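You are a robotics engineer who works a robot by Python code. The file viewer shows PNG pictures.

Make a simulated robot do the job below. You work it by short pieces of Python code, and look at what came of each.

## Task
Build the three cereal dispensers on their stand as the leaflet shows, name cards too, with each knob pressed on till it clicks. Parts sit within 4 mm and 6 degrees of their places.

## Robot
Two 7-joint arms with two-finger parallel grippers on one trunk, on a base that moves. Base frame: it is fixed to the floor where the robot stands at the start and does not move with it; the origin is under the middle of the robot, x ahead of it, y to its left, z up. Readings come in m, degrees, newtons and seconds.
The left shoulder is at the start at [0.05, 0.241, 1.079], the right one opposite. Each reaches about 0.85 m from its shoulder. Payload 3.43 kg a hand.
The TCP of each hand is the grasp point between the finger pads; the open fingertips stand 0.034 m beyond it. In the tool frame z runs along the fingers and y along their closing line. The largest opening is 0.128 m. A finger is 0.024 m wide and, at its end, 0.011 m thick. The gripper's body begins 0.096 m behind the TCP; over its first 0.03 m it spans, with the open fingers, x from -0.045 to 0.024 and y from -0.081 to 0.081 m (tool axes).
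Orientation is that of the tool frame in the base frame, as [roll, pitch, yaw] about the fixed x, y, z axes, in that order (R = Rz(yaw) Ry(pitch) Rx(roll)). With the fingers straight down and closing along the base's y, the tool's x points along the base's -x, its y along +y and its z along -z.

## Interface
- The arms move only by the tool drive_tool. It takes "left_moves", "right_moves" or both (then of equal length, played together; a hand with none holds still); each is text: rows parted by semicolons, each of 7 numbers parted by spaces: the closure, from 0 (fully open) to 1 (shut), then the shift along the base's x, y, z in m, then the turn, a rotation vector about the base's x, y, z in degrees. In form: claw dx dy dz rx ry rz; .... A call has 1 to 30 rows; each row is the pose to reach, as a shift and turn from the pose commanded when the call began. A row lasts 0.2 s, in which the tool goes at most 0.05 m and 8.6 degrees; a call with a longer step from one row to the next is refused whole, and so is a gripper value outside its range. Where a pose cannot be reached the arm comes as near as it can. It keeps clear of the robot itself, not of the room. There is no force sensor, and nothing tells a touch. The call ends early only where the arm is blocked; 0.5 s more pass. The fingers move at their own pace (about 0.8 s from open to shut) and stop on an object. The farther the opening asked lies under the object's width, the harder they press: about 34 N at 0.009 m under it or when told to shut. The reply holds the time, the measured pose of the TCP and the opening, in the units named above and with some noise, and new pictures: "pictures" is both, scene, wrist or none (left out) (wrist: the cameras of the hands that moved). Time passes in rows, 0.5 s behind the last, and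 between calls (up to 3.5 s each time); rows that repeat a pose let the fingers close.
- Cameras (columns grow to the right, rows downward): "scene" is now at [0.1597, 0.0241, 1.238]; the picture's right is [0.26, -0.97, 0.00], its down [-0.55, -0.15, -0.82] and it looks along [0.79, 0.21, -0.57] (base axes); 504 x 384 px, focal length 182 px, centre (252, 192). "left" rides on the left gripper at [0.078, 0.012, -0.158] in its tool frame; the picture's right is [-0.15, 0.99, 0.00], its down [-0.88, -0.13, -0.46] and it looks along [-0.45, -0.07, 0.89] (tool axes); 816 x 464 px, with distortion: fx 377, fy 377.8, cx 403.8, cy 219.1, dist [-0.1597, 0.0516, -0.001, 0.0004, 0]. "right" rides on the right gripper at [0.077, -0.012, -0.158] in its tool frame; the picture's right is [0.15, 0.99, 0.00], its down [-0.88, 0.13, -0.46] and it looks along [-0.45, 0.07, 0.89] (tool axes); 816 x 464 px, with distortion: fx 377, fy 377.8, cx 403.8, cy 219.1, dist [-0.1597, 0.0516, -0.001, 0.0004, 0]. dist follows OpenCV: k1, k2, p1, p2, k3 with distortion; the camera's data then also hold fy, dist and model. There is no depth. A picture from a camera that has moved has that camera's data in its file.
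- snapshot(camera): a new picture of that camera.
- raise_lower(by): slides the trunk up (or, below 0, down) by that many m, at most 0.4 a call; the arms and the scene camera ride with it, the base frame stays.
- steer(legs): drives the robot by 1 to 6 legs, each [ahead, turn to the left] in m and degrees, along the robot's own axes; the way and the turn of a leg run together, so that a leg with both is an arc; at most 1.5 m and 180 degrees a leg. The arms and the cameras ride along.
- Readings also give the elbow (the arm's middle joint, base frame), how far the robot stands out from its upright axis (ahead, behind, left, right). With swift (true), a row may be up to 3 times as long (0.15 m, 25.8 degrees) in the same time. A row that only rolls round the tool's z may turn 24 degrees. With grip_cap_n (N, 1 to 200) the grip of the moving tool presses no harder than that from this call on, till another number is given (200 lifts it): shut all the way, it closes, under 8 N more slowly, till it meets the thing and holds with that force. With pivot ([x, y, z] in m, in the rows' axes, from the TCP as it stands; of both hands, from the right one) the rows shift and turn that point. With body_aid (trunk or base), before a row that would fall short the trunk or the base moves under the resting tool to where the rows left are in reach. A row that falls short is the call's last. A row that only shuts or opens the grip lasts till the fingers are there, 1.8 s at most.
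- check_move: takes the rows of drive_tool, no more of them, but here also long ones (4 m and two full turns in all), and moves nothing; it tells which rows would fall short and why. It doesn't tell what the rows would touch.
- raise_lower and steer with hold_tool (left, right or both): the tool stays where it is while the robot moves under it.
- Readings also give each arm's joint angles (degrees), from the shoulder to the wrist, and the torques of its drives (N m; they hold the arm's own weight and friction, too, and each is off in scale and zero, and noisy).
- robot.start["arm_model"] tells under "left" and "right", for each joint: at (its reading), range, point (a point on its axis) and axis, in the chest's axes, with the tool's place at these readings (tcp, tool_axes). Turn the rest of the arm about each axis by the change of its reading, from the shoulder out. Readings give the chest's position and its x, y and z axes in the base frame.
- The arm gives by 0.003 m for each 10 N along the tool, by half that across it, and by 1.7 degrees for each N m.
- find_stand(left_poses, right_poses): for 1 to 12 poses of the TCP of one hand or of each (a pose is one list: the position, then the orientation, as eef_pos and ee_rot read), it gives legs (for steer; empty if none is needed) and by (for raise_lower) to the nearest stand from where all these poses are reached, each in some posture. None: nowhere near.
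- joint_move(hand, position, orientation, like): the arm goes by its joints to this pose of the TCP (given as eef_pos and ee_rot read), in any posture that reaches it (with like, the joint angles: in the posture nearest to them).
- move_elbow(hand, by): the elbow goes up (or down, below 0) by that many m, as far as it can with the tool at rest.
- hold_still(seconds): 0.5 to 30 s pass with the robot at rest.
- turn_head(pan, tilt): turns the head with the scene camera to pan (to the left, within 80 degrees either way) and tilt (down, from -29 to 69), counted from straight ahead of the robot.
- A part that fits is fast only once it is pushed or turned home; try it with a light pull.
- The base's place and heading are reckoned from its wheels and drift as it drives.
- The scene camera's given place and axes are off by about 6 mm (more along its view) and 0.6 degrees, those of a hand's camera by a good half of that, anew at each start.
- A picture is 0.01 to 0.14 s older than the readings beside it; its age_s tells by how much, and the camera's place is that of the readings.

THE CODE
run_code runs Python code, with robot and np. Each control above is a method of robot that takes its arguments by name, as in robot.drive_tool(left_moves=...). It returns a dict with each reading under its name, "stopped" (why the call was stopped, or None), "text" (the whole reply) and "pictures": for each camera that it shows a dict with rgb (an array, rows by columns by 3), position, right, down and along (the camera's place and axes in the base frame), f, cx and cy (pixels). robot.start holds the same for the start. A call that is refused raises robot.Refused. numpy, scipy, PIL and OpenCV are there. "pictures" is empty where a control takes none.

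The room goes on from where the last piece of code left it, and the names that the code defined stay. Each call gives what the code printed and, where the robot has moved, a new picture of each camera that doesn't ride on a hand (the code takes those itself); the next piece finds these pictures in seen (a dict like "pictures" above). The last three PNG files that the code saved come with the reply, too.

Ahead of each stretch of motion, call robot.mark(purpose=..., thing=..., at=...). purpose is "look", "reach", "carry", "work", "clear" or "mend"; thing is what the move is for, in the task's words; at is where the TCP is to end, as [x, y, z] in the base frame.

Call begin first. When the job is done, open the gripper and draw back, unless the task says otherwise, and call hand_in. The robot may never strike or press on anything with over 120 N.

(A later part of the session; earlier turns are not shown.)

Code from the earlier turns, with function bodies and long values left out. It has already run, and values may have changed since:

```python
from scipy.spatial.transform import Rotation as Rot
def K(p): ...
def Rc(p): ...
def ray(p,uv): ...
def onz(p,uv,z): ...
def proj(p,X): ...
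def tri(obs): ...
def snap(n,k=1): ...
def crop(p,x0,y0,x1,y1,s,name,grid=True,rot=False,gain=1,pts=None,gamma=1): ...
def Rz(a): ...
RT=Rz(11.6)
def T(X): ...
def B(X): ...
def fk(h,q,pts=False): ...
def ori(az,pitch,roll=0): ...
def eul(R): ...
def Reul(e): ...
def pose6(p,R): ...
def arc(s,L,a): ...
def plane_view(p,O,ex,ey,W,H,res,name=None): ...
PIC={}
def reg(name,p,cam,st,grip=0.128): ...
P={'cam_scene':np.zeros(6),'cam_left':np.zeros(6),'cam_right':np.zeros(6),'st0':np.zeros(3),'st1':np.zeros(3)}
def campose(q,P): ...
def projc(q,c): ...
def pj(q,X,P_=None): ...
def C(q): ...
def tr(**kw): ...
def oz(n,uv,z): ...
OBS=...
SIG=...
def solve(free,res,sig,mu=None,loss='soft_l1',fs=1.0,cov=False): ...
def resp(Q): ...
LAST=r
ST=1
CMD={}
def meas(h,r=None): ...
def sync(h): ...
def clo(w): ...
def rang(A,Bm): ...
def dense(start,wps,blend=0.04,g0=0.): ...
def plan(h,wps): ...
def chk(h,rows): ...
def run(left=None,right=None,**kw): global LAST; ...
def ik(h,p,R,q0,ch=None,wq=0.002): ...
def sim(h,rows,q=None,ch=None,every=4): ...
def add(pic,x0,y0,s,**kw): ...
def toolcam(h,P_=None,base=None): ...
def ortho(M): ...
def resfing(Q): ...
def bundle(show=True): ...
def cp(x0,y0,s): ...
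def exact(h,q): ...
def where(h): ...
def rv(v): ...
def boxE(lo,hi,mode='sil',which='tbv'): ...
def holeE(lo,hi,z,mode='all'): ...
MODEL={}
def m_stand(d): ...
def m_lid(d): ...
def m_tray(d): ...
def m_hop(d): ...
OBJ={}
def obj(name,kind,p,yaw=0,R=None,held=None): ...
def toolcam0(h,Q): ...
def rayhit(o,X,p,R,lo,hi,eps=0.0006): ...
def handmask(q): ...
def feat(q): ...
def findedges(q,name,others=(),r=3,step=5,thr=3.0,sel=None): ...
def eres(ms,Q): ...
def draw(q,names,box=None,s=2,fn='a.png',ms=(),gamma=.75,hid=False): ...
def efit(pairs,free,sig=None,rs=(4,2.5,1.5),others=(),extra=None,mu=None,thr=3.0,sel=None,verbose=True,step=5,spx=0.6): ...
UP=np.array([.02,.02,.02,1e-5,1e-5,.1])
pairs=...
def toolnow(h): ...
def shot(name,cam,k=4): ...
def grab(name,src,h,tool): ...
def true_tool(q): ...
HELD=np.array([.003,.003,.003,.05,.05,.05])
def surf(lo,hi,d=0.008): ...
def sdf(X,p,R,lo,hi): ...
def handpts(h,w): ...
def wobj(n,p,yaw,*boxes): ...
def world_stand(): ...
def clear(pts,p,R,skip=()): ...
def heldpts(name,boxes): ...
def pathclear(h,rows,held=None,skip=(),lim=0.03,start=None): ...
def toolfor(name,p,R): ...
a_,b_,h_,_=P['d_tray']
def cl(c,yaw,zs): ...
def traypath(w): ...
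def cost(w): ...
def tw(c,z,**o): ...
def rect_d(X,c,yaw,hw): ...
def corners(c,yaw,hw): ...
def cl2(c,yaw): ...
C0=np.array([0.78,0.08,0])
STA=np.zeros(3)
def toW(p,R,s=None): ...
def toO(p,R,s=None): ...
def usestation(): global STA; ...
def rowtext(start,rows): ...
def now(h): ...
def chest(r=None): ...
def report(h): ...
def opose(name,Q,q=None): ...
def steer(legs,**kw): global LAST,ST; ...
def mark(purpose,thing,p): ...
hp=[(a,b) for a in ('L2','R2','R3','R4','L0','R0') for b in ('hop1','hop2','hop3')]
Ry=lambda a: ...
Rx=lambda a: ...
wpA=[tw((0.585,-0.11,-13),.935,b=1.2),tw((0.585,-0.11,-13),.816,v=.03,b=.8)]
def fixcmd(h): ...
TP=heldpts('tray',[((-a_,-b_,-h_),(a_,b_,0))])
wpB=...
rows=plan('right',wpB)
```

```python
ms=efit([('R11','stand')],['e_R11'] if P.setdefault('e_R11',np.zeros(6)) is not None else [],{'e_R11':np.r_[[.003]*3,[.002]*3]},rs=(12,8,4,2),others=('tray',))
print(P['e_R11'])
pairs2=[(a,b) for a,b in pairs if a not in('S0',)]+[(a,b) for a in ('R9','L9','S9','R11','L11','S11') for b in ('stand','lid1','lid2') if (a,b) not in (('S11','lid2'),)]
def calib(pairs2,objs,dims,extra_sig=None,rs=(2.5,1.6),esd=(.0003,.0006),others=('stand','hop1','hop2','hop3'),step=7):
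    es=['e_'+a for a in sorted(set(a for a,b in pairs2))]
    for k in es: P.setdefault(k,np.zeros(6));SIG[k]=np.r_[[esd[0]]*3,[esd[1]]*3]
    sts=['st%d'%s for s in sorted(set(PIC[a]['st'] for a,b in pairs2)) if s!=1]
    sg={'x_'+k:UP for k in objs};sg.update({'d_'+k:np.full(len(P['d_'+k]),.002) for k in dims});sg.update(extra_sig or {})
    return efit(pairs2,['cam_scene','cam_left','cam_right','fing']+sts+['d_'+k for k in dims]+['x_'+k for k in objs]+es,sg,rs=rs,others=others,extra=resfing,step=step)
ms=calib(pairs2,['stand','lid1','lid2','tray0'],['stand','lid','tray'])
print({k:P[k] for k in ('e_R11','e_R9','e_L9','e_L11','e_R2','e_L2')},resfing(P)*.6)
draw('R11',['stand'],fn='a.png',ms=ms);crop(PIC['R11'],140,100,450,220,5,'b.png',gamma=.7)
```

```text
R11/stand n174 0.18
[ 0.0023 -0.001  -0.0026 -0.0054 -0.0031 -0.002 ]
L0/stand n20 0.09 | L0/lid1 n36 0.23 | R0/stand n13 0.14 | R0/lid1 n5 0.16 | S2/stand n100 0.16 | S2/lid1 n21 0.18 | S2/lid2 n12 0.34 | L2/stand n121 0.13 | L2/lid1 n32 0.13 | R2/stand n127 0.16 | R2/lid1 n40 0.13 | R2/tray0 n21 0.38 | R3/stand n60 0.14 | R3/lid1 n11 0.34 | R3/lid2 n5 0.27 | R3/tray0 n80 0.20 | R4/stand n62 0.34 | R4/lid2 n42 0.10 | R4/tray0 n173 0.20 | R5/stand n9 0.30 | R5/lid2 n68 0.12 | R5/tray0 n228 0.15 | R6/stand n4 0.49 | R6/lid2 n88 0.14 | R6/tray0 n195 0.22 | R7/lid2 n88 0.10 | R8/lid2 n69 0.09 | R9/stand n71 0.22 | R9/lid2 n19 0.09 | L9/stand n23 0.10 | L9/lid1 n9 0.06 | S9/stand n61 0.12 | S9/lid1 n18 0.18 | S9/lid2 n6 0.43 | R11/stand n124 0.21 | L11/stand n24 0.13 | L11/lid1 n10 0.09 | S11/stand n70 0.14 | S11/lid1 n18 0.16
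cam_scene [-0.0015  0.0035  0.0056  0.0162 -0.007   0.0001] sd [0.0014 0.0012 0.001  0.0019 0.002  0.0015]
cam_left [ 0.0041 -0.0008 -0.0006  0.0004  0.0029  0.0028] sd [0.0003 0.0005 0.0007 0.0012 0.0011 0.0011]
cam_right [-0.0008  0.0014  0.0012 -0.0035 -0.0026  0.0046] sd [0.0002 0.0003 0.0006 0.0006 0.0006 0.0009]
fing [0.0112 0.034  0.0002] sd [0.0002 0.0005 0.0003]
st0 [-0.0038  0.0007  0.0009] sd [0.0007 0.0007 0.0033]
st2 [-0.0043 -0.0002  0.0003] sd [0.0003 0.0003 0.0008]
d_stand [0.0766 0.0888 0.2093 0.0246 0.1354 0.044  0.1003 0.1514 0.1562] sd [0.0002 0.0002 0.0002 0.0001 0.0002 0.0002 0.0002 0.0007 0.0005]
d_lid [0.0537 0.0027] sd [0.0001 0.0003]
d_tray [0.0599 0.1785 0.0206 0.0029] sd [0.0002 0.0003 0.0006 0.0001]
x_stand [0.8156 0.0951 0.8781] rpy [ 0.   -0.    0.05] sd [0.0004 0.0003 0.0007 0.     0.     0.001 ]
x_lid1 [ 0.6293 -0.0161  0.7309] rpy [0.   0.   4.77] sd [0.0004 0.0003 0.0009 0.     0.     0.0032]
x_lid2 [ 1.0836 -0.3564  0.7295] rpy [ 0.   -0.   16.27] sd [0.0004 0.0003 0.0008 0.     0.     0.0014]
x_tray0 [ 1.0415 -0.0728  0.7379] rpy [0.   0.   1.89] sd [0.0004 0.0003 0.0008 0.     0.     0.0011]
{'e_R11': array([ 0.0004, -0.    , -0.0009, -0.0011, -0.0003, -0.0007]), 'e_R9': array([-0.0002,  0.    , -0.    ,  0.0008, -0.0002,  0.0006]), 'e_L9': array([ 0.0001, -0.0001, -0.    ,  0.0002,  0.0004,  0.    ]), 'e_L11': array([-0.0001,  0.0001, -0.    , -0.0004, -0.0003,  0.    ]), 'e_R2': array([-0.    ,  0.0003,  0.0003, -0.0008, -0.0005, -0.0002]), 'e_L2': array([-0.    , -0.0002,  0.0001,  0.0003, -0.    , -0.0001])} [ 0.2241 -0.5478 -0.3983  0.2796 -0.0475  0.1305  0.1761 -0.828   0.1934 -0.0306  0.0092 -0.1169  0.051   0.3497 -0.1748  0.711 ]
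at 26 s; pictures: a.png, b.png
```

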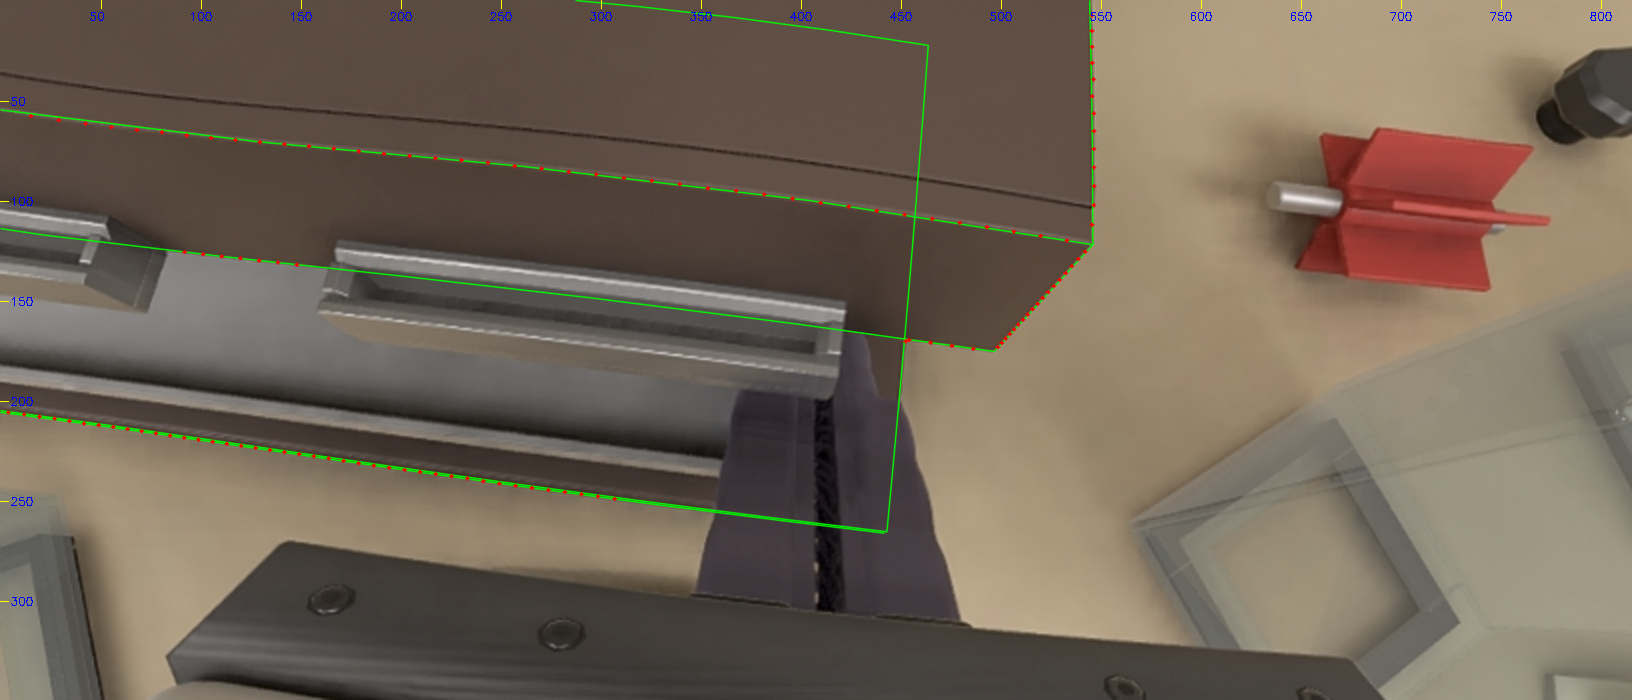

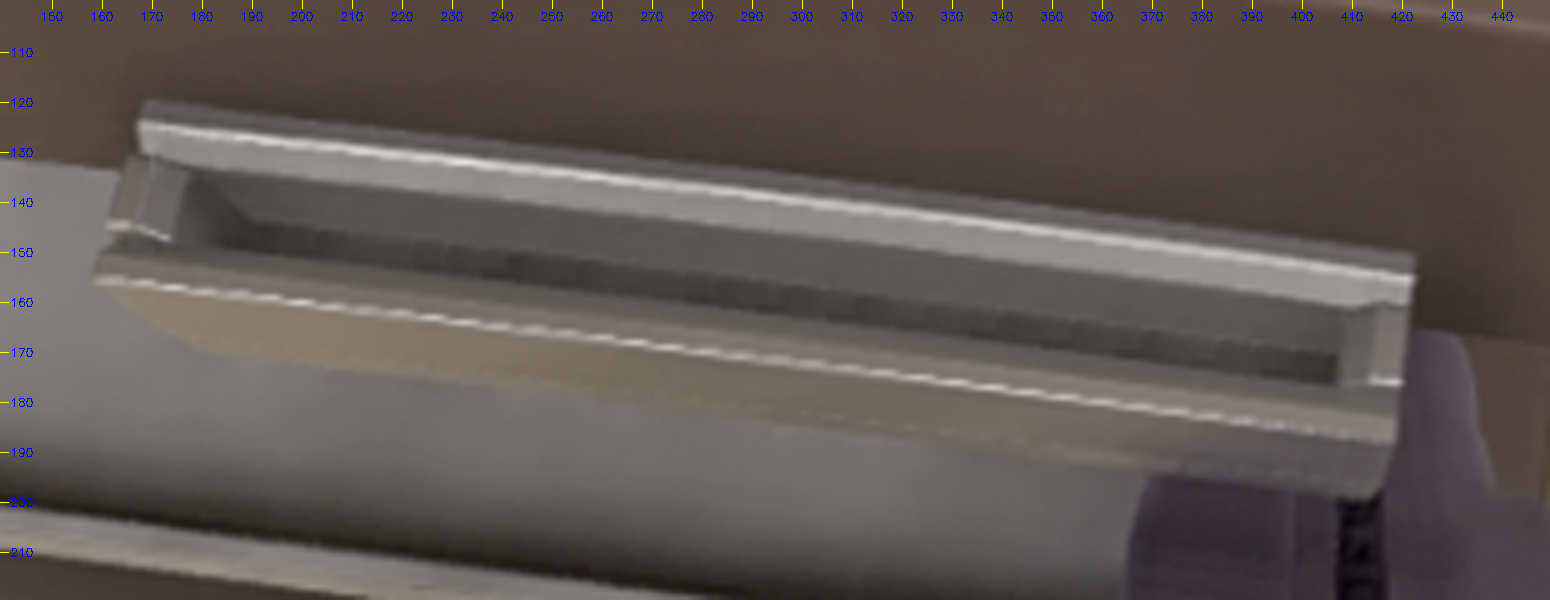

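```python
def ou(n,uv,u):
    c=C(n);v=ray(c,uv);return c['position']+v*(u-c['position'][0])/v[0]
c=cp(140,100,5);uf=P['x_stand'][0]-P['d_stand'][0]
A1=ou('R11',c(143,100),uf);A2=ou('R11',c(1417,254),uf);print(A1,A2);zt_=(A1[2]+A2[2])/2
for k,xy in dict(ftr=(1397,443),ftl=(93,285),chb=(1415,281),chf=(1400,420)).items(): print(k,oz('R11',c(*xy),zt_))
uF=oz('R11',c(1397,443),zt_)[0]
print('bottom',ou('R11',c(1378,499),uF),ou('R11',c(205,353),uF))
for k,xy in dict(sbl=(190,172),sbr=(1342,307),sfr=(1337,385),sfl=(172,242)).items(): print(k,oz('R11',c(*xy),zt_-.002))
for z in (.731,.733):
    print('rim z',z)
    c=cp(365,0,14);print(' R3 inner FR',oz('R3',c(345,415),z),'outer',oz('R3',c(308,440),z),oz('R3',c(590,478),z))
    c=cp(260,205,12);print(' R4 inner BR',oz('R4',c(282,520),z),'outer',oz('R4',c(328,485),z))
    c=cp(370,140,14);print(' L2 inner FL',oz('L2',c(540,300),z),oz('L2',c(592,660),z),'outer',oz('L2',c(560,268),z),oz('L2',c(622,660),z))
P['x_tray']=np.r_[[0.0246,-0.1771,0.0463],Rot.from_matrix(Reul([178.55,-35.24,0.14])).as_rotvec()]
ms=efit([('R10','tray'),('R9','tray'),('R8','tray')],['x_tray'],{'x_tray':np.array([.001]*3+[.005]*3)},rs=(2,1.6))
p,R=opose('tray',P,PIC['R11']);print(p,eul(R))
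draw('R11',['tray'],(0,150,450,260),3.5,'a.png');draw('L11',['tray','stand'],(380,230,460,310),12,'b.png')
```

```text
[0.739  0.0046 0.8481] [ 0.739  -0.0845  0.8478]
ftr [ 0.7256 -0.0846  0.8479]
ftl [0.7252 0.0044 0.8479]
chb [ 0.737  -0.0846  0.8479]
chf [ 0.7272 -0.0846  0.8479]
bottom [ 0.7256 -0.0847  0.8343] [0.7256 0.0039 0.8334]
sbl [0.7349 0.001  0.8459]
sbr [ 0.7352 -0.08    0.8459]
sfr [ 0.7297 -0.0803  0.8459]
sfl [0.7296 0.0008 0.8459]
rim z 0.731
 R3 inner FR [ 0.735  -0.0866  0.731 ] outer [ 0.7318 -0.0893  0.731 ] [ 0.759 -0.089  0.731]
 R4 inner BR [ 0.8566 -0.0855  0.731 ] outer [ 0.8608 -0.0895  0.731 ]
 L2 inner FL [0.7357 0.2766 0.731 ] [0.7792 0.2773 0.731 ] outer [0.7323 0.2792 0.731 ] [0.7797 0.2807 0.731 ]
rim z 0.733
 R3 inner FR [ 0.7347 -0.0866  0.733 ] outer [ 0.7316 -0.0893  0.733 ] [ 0.7586 -0.089   0.733 ]
 R4 inner BR [ 0.8565 -0.0859  0.733 ] outer [ 0.8606 -0.09    0.733 ]
 L2 inner FL [0.7351 0.2766 0.733 ] [0.7784 0.2774 0.733 ] outer [0.7317 0.2793 0.733 ] [0.7789 0.2808 0.733 ]
R10/tray n233 0.16 | R9/tray n260 0.14 | R8/tray n265 0.13
x_tray [ 0.0251 -0.1772  0.0474] rpy [178.56 -35.22   0.16] sd [0.0001 0.     0.0001 0.0014 0.0005 0.0026]
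[0.7796 0.0939 0.7787] [-0.0446 -4.6151  0.2335]
at 26 s; pictures: a.png, b.png
```

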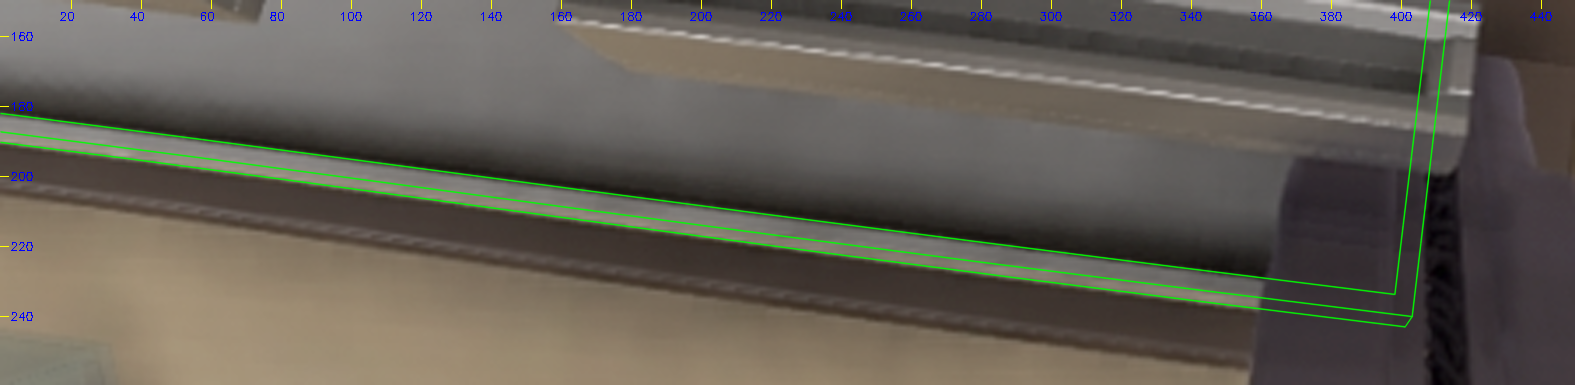

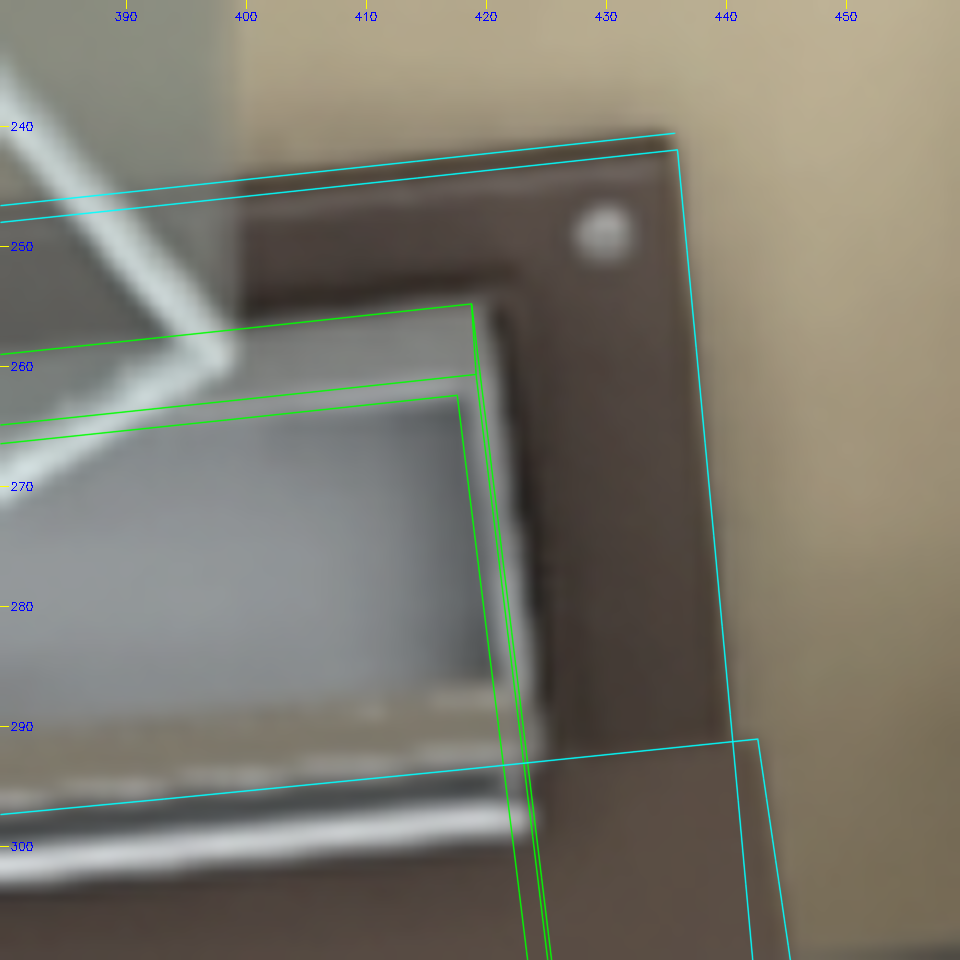

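```python
def handpts(h,w):
    g=w/2;s=1 if h=='left' else -1;L={}
    L['fing']=np.vstack([surf((-.012,g,0.005),(.012,g+.012,.034),.004),surf((-.012,-g-.012,0.005),(.012,-g,.034),.004),surf((-.0122,g,-.045),(.0122,g+.019,.005),.005),surf((-.0122,-g-.019,-.045),(.0122,-g,.005),.005),surf((-.0125,g,-.096),(.0125,g+.022,-.045),.005),surf((-.0125,-g-.022,-.096),(.0125,-g,-.045),.005)])
    L['body']=np.vstack([surf((-.045,-.081,-.126),(.024,.081,-.096),.01),surf((-.05,-.075,-.165),(.035,.075,-.126),.012),surf((-.042,-.042,-.28),(.042,.042,-.165),.015)])
    L['cam']=surf((.055,s*.012-.026,-.2),(.11,s*.012+.026,-.145),.012)
    return L
def world_stand():
    f,b,w,h,pit,fa,bf,bz,tz=P['d_stand'];p=P['x_stand'][:3];yaw=np.degrees(P['x_stand'][5])
    wobj('stand',p,yaw,((-f,-w,-.013),(b,w,0)),((-f,-w,-fa),(-f+.006,w,0)),((b-.019,-w,-bz),(b,w,0)),*[((-f-.0135,k*pit-.0447,-.044),(-f,k*pit+.0447,-.03)) for k in (-1,0,1)])
    wobj('standbase',p,yaw,((-bf,-w,-tz),(b,w,-bz)))
world_stand();usestation()
CMD['right']=true_tool(PIC['R11'])
TP=heldpts('tray',[((-a_,-b_,-h_),(a_,b_,0))])
a_,b_,h_,_=P['d_tray']
def tfe(u,z,pitch,**o):
    R=Rz(0.05)@Ry(pitch);return (*toolfor('tray',np.array([u,0.0944,z])+R@[a_,0,h_],R),o)
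rows=plan('right',[tfe(0.7362,0.739,-4.5,v=.008,b=.5),tfe(0.7362,0.7335,-3,v=.004,w=1,b=0)]);pathclear('right',rows,(TP,.003))
run(right=rows)
shot('R12','right',4);shot('L12','left',6)
P['e_R12']=P['e_R11'].copy()
ms=efit([('R12','stand')],['e_R12'],{'e_R12':np.r_[[.001]*3,[.001]*3]},rs=(5,3,1.6),others=('tray',));print(P['e_R12'])
p,R=opose('tray',P,PIC['R12']);print(p+R@[-a_,0,-h_],eul(R))
crop(PIC['R12'],0,120,480,290,3.3,'a.png',gamma=.6);crop(PIC['L12'],380,230,460,310,12,'b.png',gamma=.6)
```

```text
clear: fing-stand 7mm@3, held-standbase 7mm@4, fing-standbase 14mm@4, held-table 14mm@4, fing-table 21mm@4, body-stand 26mm@4, held-stand 30mm@4
right at [ 0.7456 -0.0823  0.7723] err mm [-1.1  1.1 -2.5] deg [ 0.26  0.21 -0.46] w 0.0025 
   q [91.4, 26.3, -114.9, 77.8, -123.0, 47.1, 74.7] tq [14.33, -0.28, 5.91, -1.38, -0.51, -0.4, 0.38] elbow [ 0.4167 -0.2891  1.0755] chest z 1.0753 stopped: None
R12/stand n168 0.17
[ 0.0013 -0.0009  0.0006 -0.0007 -0.0002 -0.0004]
[0.7373 0.0946 0.7315] [ 0.2611 -2.7469 -0.3991]
at 28 s; pictures: scene, a.png, b.png
```

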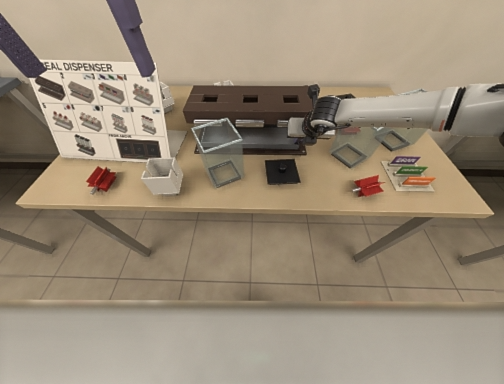

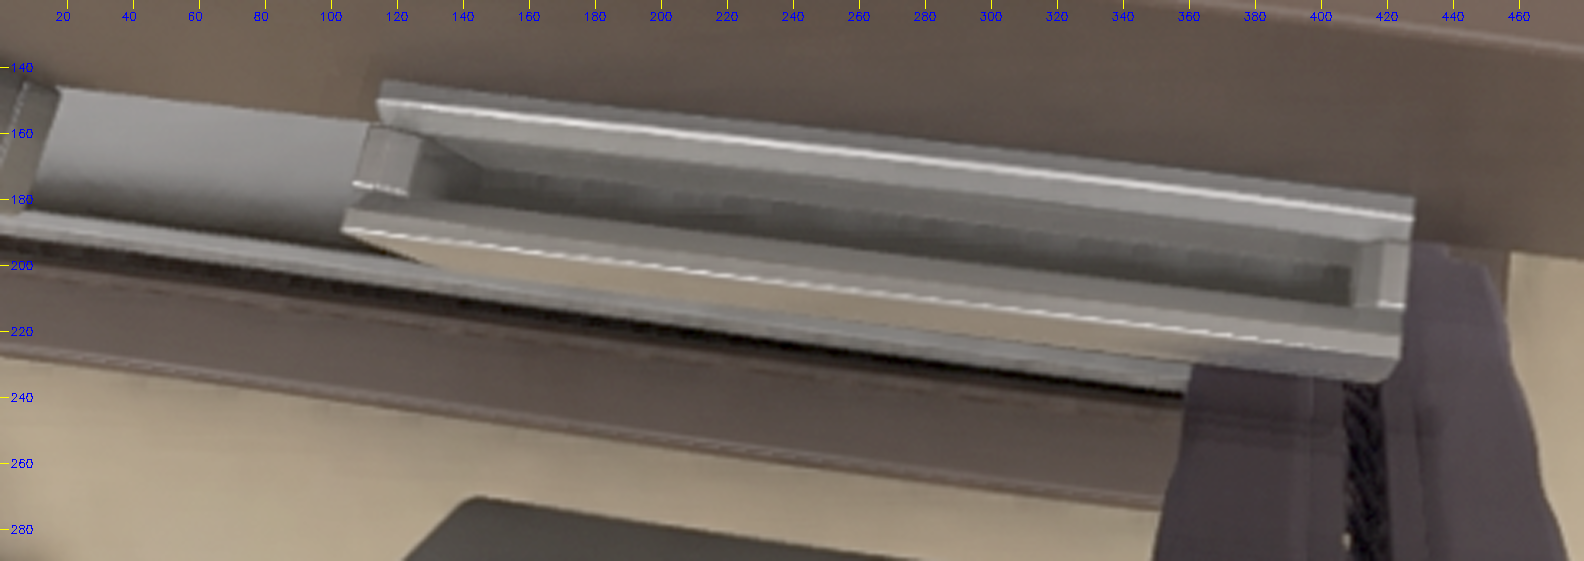

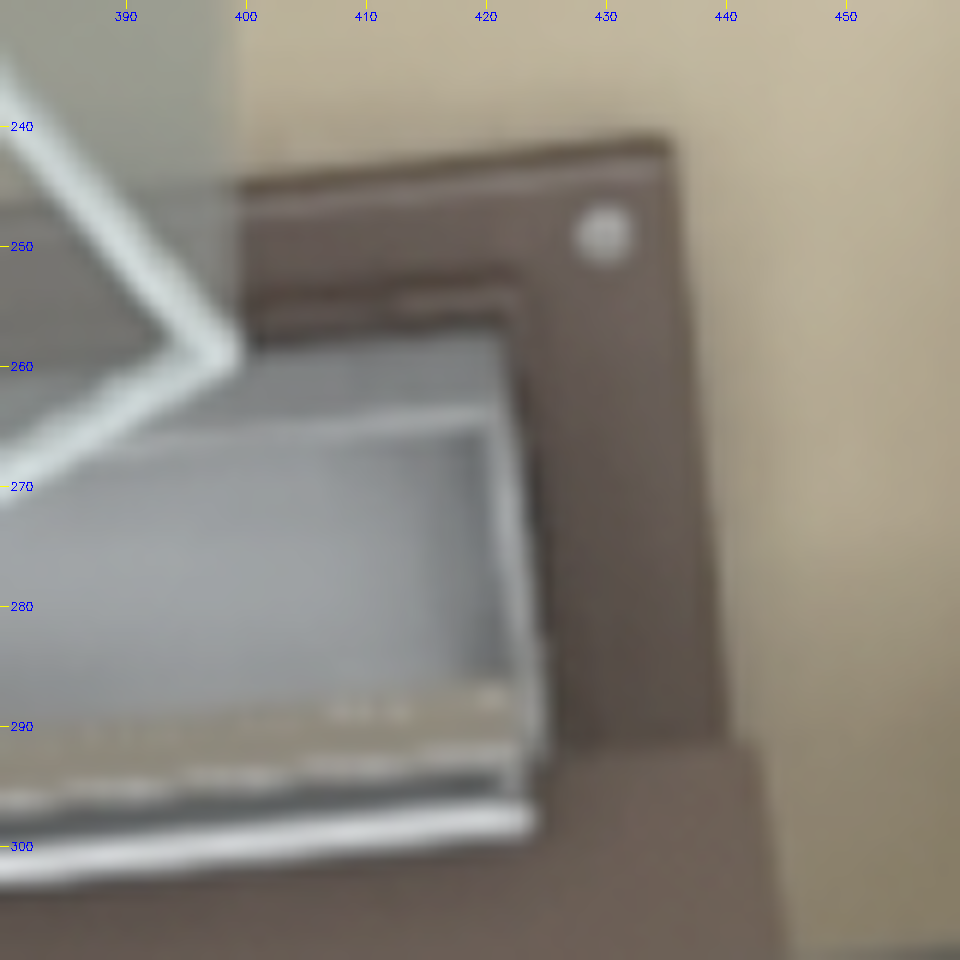

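```python
CMD['right']=true_tool(PIC['R12'])
rows=plan('right',[tfe(0.7363,0.7302,-1.8,n=1),tfe(0.7363,0.729,-0.6,n=1)]);pathclear('right',rows,(TP,.003))
run(right=rows)
mark('clear','drip tray',CMD['right'][0])
run(right=[(*CMD['right'],clo(0.02))])
shot('R13','right',4);shot('L13','left',6);shot('S13','scene',6)
crop(PIC['R13'],0,120,480,290,3.3,'a.png',gamma=.6);crop(PIC['L13'],250,230,460,320,7,'b.png',gamma=.6)
```

```text
clear: held-standbase 2mm@1, fing-stand 7mm@1, fing-standbase 8mm@1, held-table 10mm@1, fing-table 15mm@1, body-stand 20mm@1, held-stand 28mm@0, body-hop2 29mm@1
right at [ 0.7476 -0.0834  0.7724] err mm [-0.9  0.   2.6] deg [-0.3  -0.41  0.01] w 0.0025 
   q [91.6, 25.5, -114.6, 75.6, -118.8, 47.4, 70.3] tq [13.69, -0.05, 5.79, -1.26, -0.69, -0.74, 0.45] elbow [ 0.4189 -0.286   1.077 ] chest z 1.0753 stopped: None
right at [ 0.7489 -0.0821  0.7715] err mm [0.4 1.3 1.6] deg [-0.23 -0.15  0.04] w 0.0197 
   q [91.4, 25.2, -114.5, 75.0, -118.3, 47.4, 69.9] tq [12.98, 0.19, 5.16, -0.73, -0.52, -0.24, 0.2] elbow [ 0.4177 -0.2847  1.0764] chest z 1.0753 stopped: None
at 29 s; pictures: scene, a.png, b.png
```

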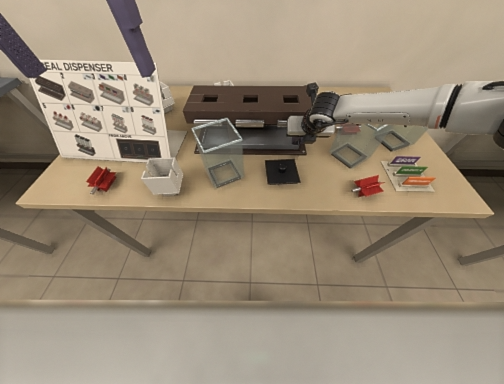

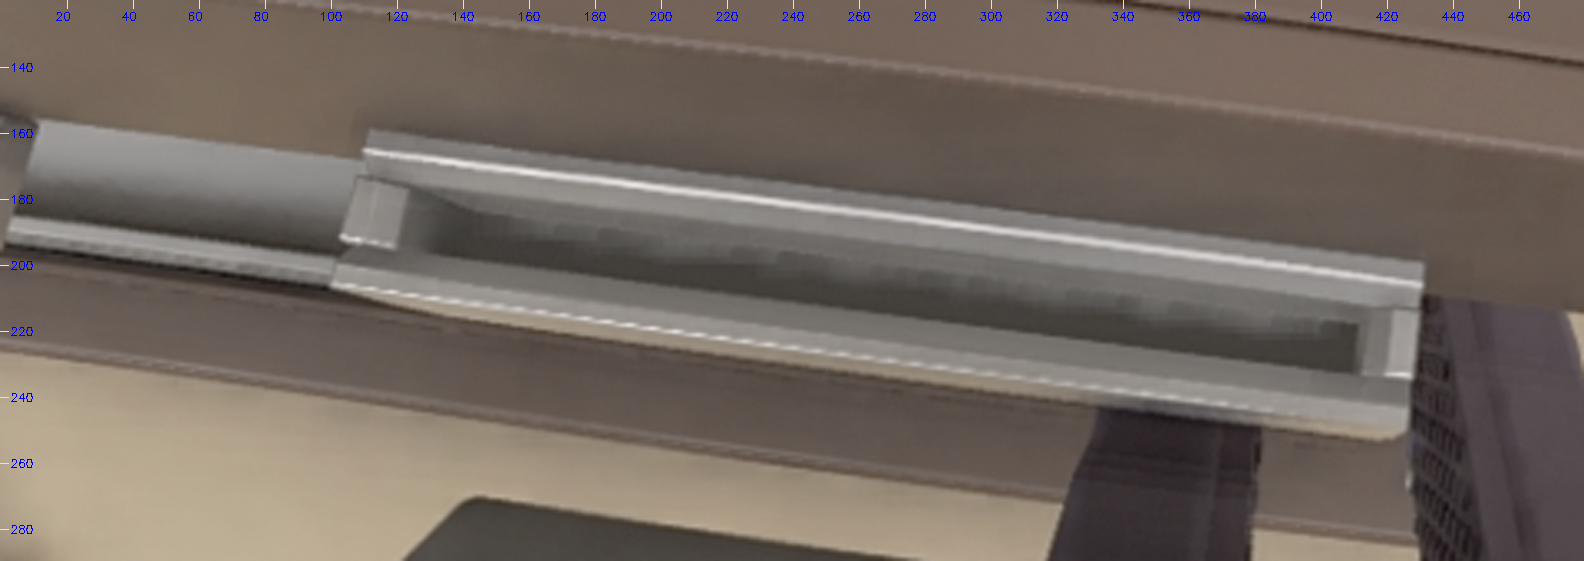

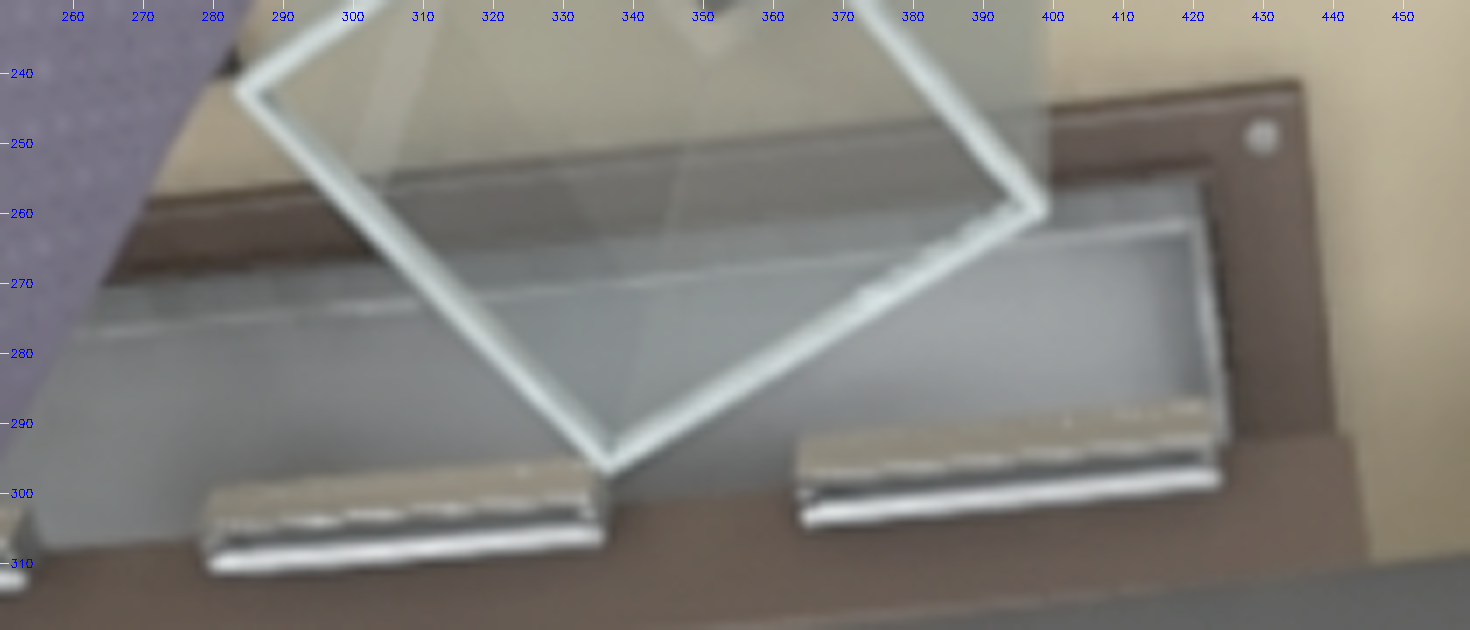

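```python
crop(PIC['L13'],410,110,510,210,10,'a.png')
crop(PIC['L2'],395,0,495,80,10,'b.png')
crop(PIC['R10'],480,0,660,150,8,'c.png')
for uv in [(430,149),(482,138),(490,190),(436,200)]: print(oz('L9',uv,.826))
for uv in [(419.5,67.5),(482.5,55),(407.5,8)]: print(oz('L2',uv,.826))
for k in ('h3BR','h3FR','h3FL'): print(oz('R4',OBS[k]['R4'],.826))
print(tr(L0=(540,116),R0=(744,185)),tr(L0=(560,127.5),R0=(782,205)))
for a in ('L9','L10','L11','L12','L13'): print(a,PIC[a]['o0'],PIC[a]['R0'][:,2])
```

```text
[0.5178 0.3052 0.826 ]
[0.511  0.3724 0.826 ]
[0.5842 0.3808 0.826 ]
[0.5901 0.3066 0.826 ]
[0.5912 0.3063 0.826 ]
[0.5852 0.3813 0.826 ]
[0.5245 0.3002 0.826 ]
[1.0698 0.1911 0.826 ]
[1.0011 0.16   0.826 ]
[0.9707 0.2267 0.826 ]
(array([0.5165, 0.2999, 0.7515]), array([-0.1, -0.8, -0.2,  0.6])) (array([0.5192, 0.3023, 0.8222]), array([ 0.1,  0.6,  0.2, -0.5]))
L9 [0.3788 0.2836 1.2929] [ 0.456  -0.0569 -0.8882]
L10 [0.382  0.2833 1.2917] [ 0.4512 -0.0548 -0.8907]
L11 [0.382  0.2834 1.2918] [ 0.4513 -0.0549 -0.8907]
L12 [0.3821 0.2834 1.2918] [ 0.4511 -0.0549 -0.8908]
L13 [0.3819 0.2834 1.2918] [ 0.4513 -0.0549 -0.8907]
at 29 s; pictures: a.png, b.png, c.png
```

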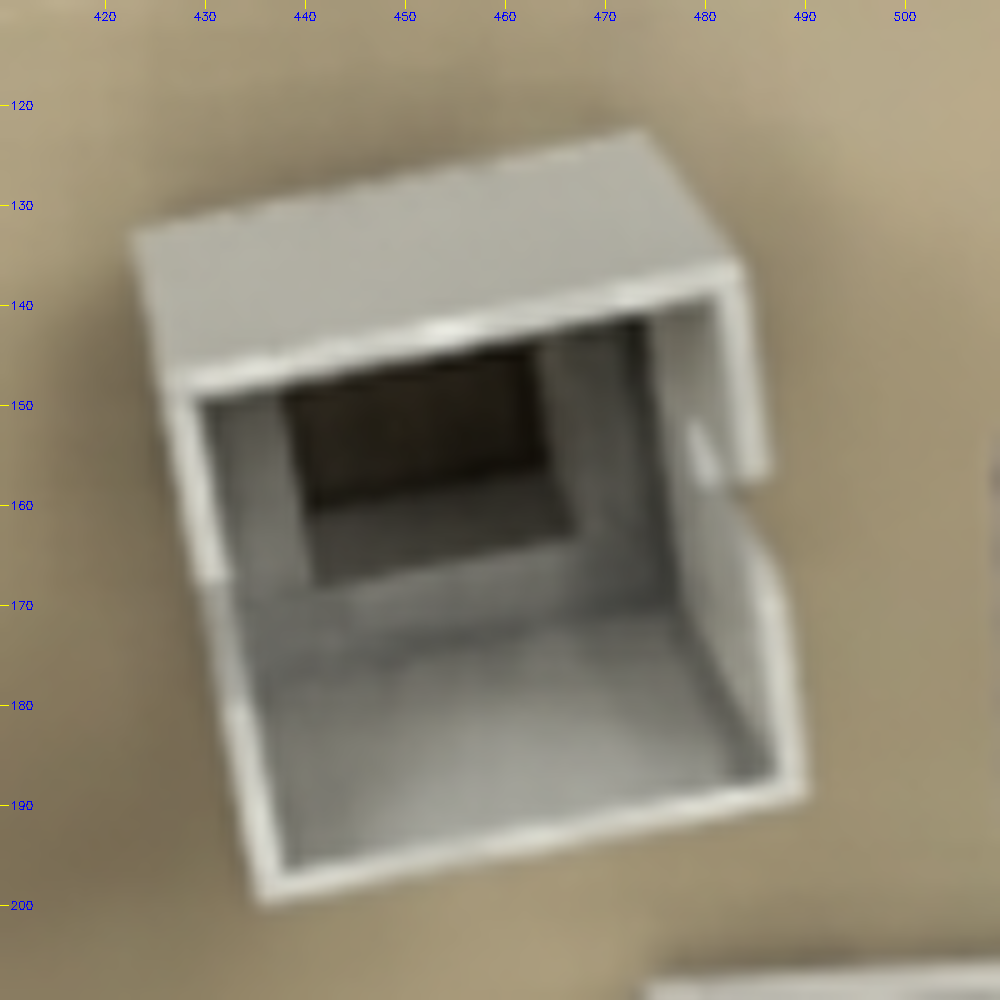

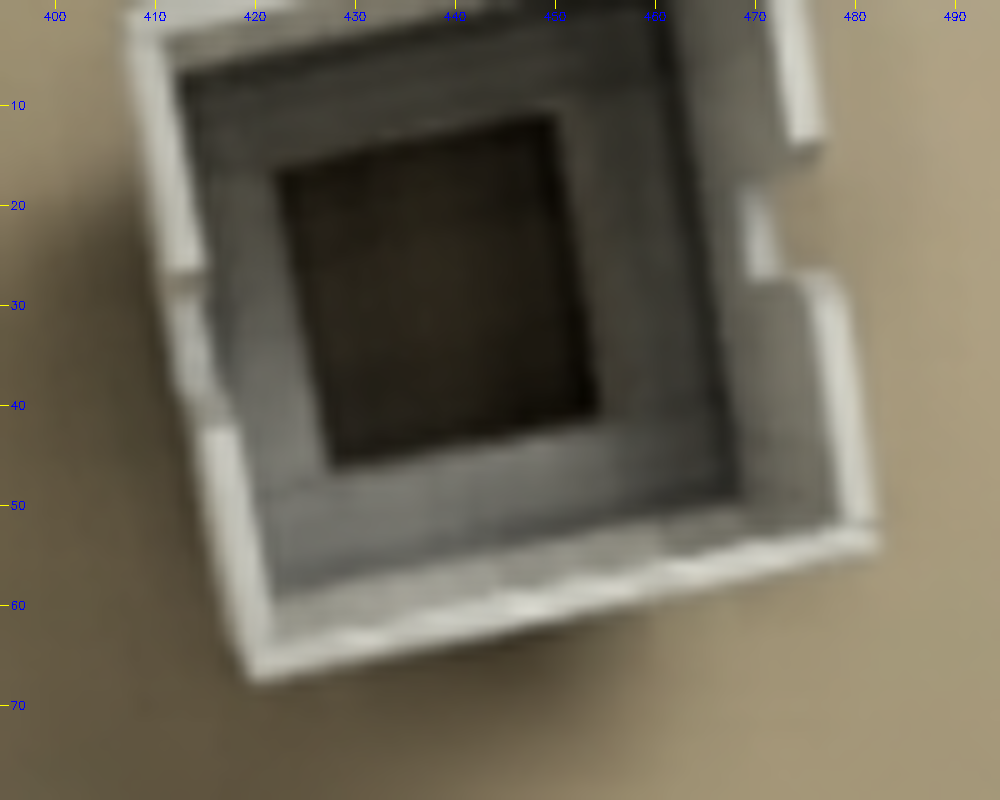

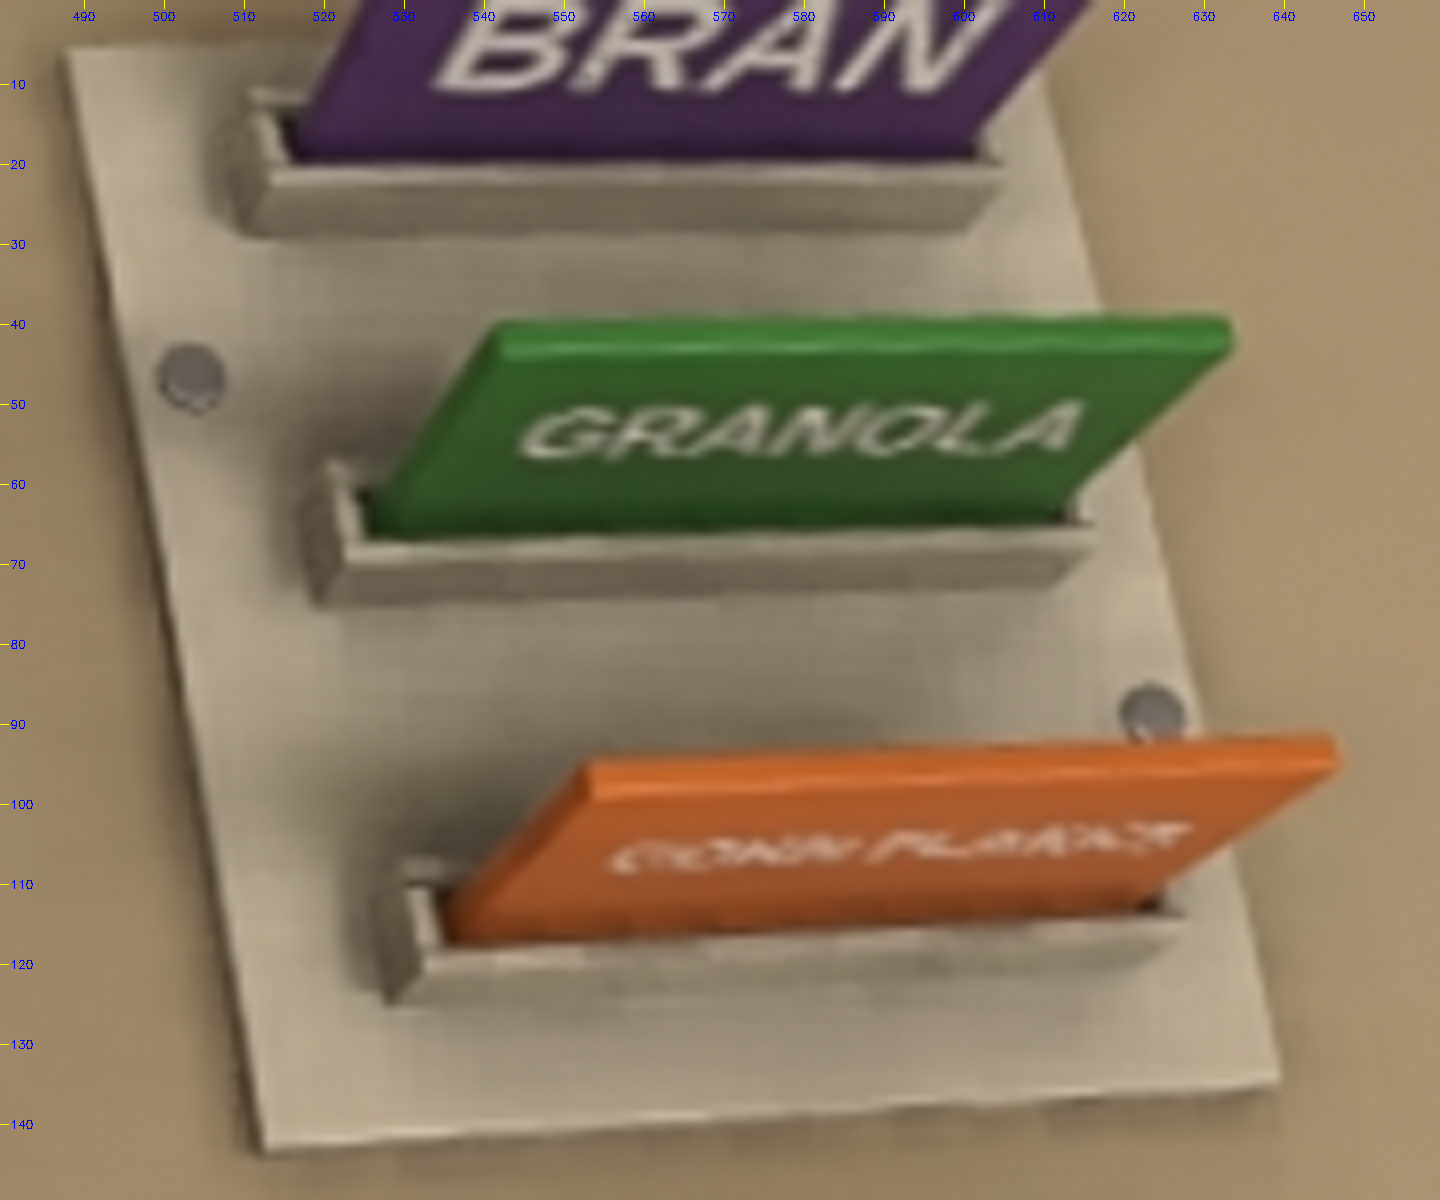

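```python
def m_hous(d):
    a,b,h,t,s,hs=d;I=np.eye(3);E=[]
    for e in boxE((-a,-b,-h),(a,b,0),'all','t')+holeE((-a+t,-b+t),(a-t,b-t),0):
        A,Bq,n1,n2,m=e
        if abs(A[0]-Bq[0])<1e-9:
            E+=[(A,np.array([A[0],-.011,A[2]]),n1,n2,m),(np.array([A[0],.011,A[2]]),Bq,n1,n2,m)]
        else: E.append(e)
    E+=boxE((-a,-b,-h),(a,b,0),'sil','bv')+boxE((-s,-s,-h-hs),(s,s,-h),'sil','bv')
    O=[((-a,-b,-h),(a,b,-h+t)),((-a,-b,-h),(-a+t,b,0)),((a-t,-b,-h),(a,b,0)),((-a,-b,-h),(a,-b+t,0)),((-a,b-t,-h),(a,b,0)),((-s,-s,-h-hs),(s,s,-h))]
    return E,O
MODEL['hous']=m_hous;P['d_hous']=np.array([.0378,.037,.074,.004,.023,.03])
def m_card(d):
    t,w,h=d;return boxE((-t,-w,-h),(t,w,0),'sil','tb')+[(A*[1,1,0]+[0,0,-h+.012],Bq,n1,n2,m) for A,Bq,n1,n2,m in boxE((-t,-w,-h),(t,w,0),'sil','v')],[((-t,-w,-h),(t,w,0))]
MODEL['card']=m_card;P['d_card']=np.array([.002,.0395,.038])
for k in ('e_L9','e_R9','e_S9','e_L2','e_R2','e_S2'): pass
obj('hous1','hous',(0.551,0.341,0.8245),95);obj('hous3','hous',(1.021,0.209,0.8245),24)
for n,u in (('cardO',0.5805),('cardG',0.6255),('cardP',0.6705)): obj(n,'card',(u,-0.436,0.761),0)
ms=efit([('L13','hous1'),('L2','hous1'),('L0','hous1'),('R0','hous1'),('R2','hous1'),('R4','hous3')],['x_hous1','x_hous3','d_hous'],{'x_hous1':UP,'x_hous3':np.array([.02,.02,.001,1e-5,1e-5,.1]),'d_hous':np.full(6,.003)},rs=(4,2.5,1.6),others=('stand','hop1'),step=3)
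nb=lambda i,A,Bq: max(A[2],Bq[2])>-0.02
cs=['cardO','cardG','cardP']
ms2=efit([(a,b) for a in ('R10','R2','R3','R0') for b in cs],['x_'+c for c in cs]+['d_card'],{**{'x_'+c:np.array([.02,.02,.02,1e-5,.05,.02]) for c in cs},'d_card':np.array([.001,.003,1e-5])},rs=(3,2,1.5),step=3,sel=nb,others=('hop2',))
draw('R10',cs,(480,0,660,150),7,'a.png',ms2);draw('R0',['hous1'],(720,165,816,255),10,'b.png',ms);draw('R4',['hous3'],(0,10,130,135),8,'c.png',ms)
```

```text
L13/hous1 n180 0.29 | L2/hous1 n119 0.31 | L0/hous1 n130 0.33 | R0/hous1 n93 0.29 | R2/hous1 n105 0.17 | R4/hous3 n128 0.20
x_hous1 [0.5505 0.3408 0.824 ] rpy [-0.   -0.   94.91] sd [0.0001 0.0001 0.0001 0.     0.     0.0019]
x_hous3 [1.0225 0.2127 0.8228] rpy [ 0.    0.   24.57] sd [0.0003 0.0007 0.0006 0.     0.     0.004 ]
d_hous [0.0379 0.0378 0.0747 0.0041 0.021  0.0318] sd [0.0001 0.0001 0.0002 0.0001 0.0006 0.001 ]
R10/cardO n50 0.16 | R10/cardG n47 0.13 | R10/cardP n7 0.17 | R2/cardO n27 0.16 | R2/cardG n27 0.34 | R2/cardP n27 0.30 | R3/cardO n15 0.78 | R3/cardG n24 0.05 | R3/cardP n27 0.22 | R0/cardO n17 0.72 | R0/cardG n24 0.78 | R0/cardP n2 1.06
x_cardO [ 0.5817 -0.4386  0.7589] rpy [ 0.   -0.13 -0.02] sd [0.0002 0.0004 0.0004 0.     0.0145 0.003 ]
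x_cardG [ 0.6263 -0.4369  0.7601] rpy [0.   1.19 0.04] sd [0.0002 0.0003 0.0004 0.     0.0175 0.0032]
x_cardP [ 0.6716 -0.4366  0.7608] rpy [0.01 1.74 0.41] sd [0.0002 0.0005 0.0013 0.     0.0263 0.0057]
d_card [0.0019 0.0395 0.038 ] sd [0.0001 0.0002 0.    ]
at 29 s; pictures: a.png, b.png, c.png
```

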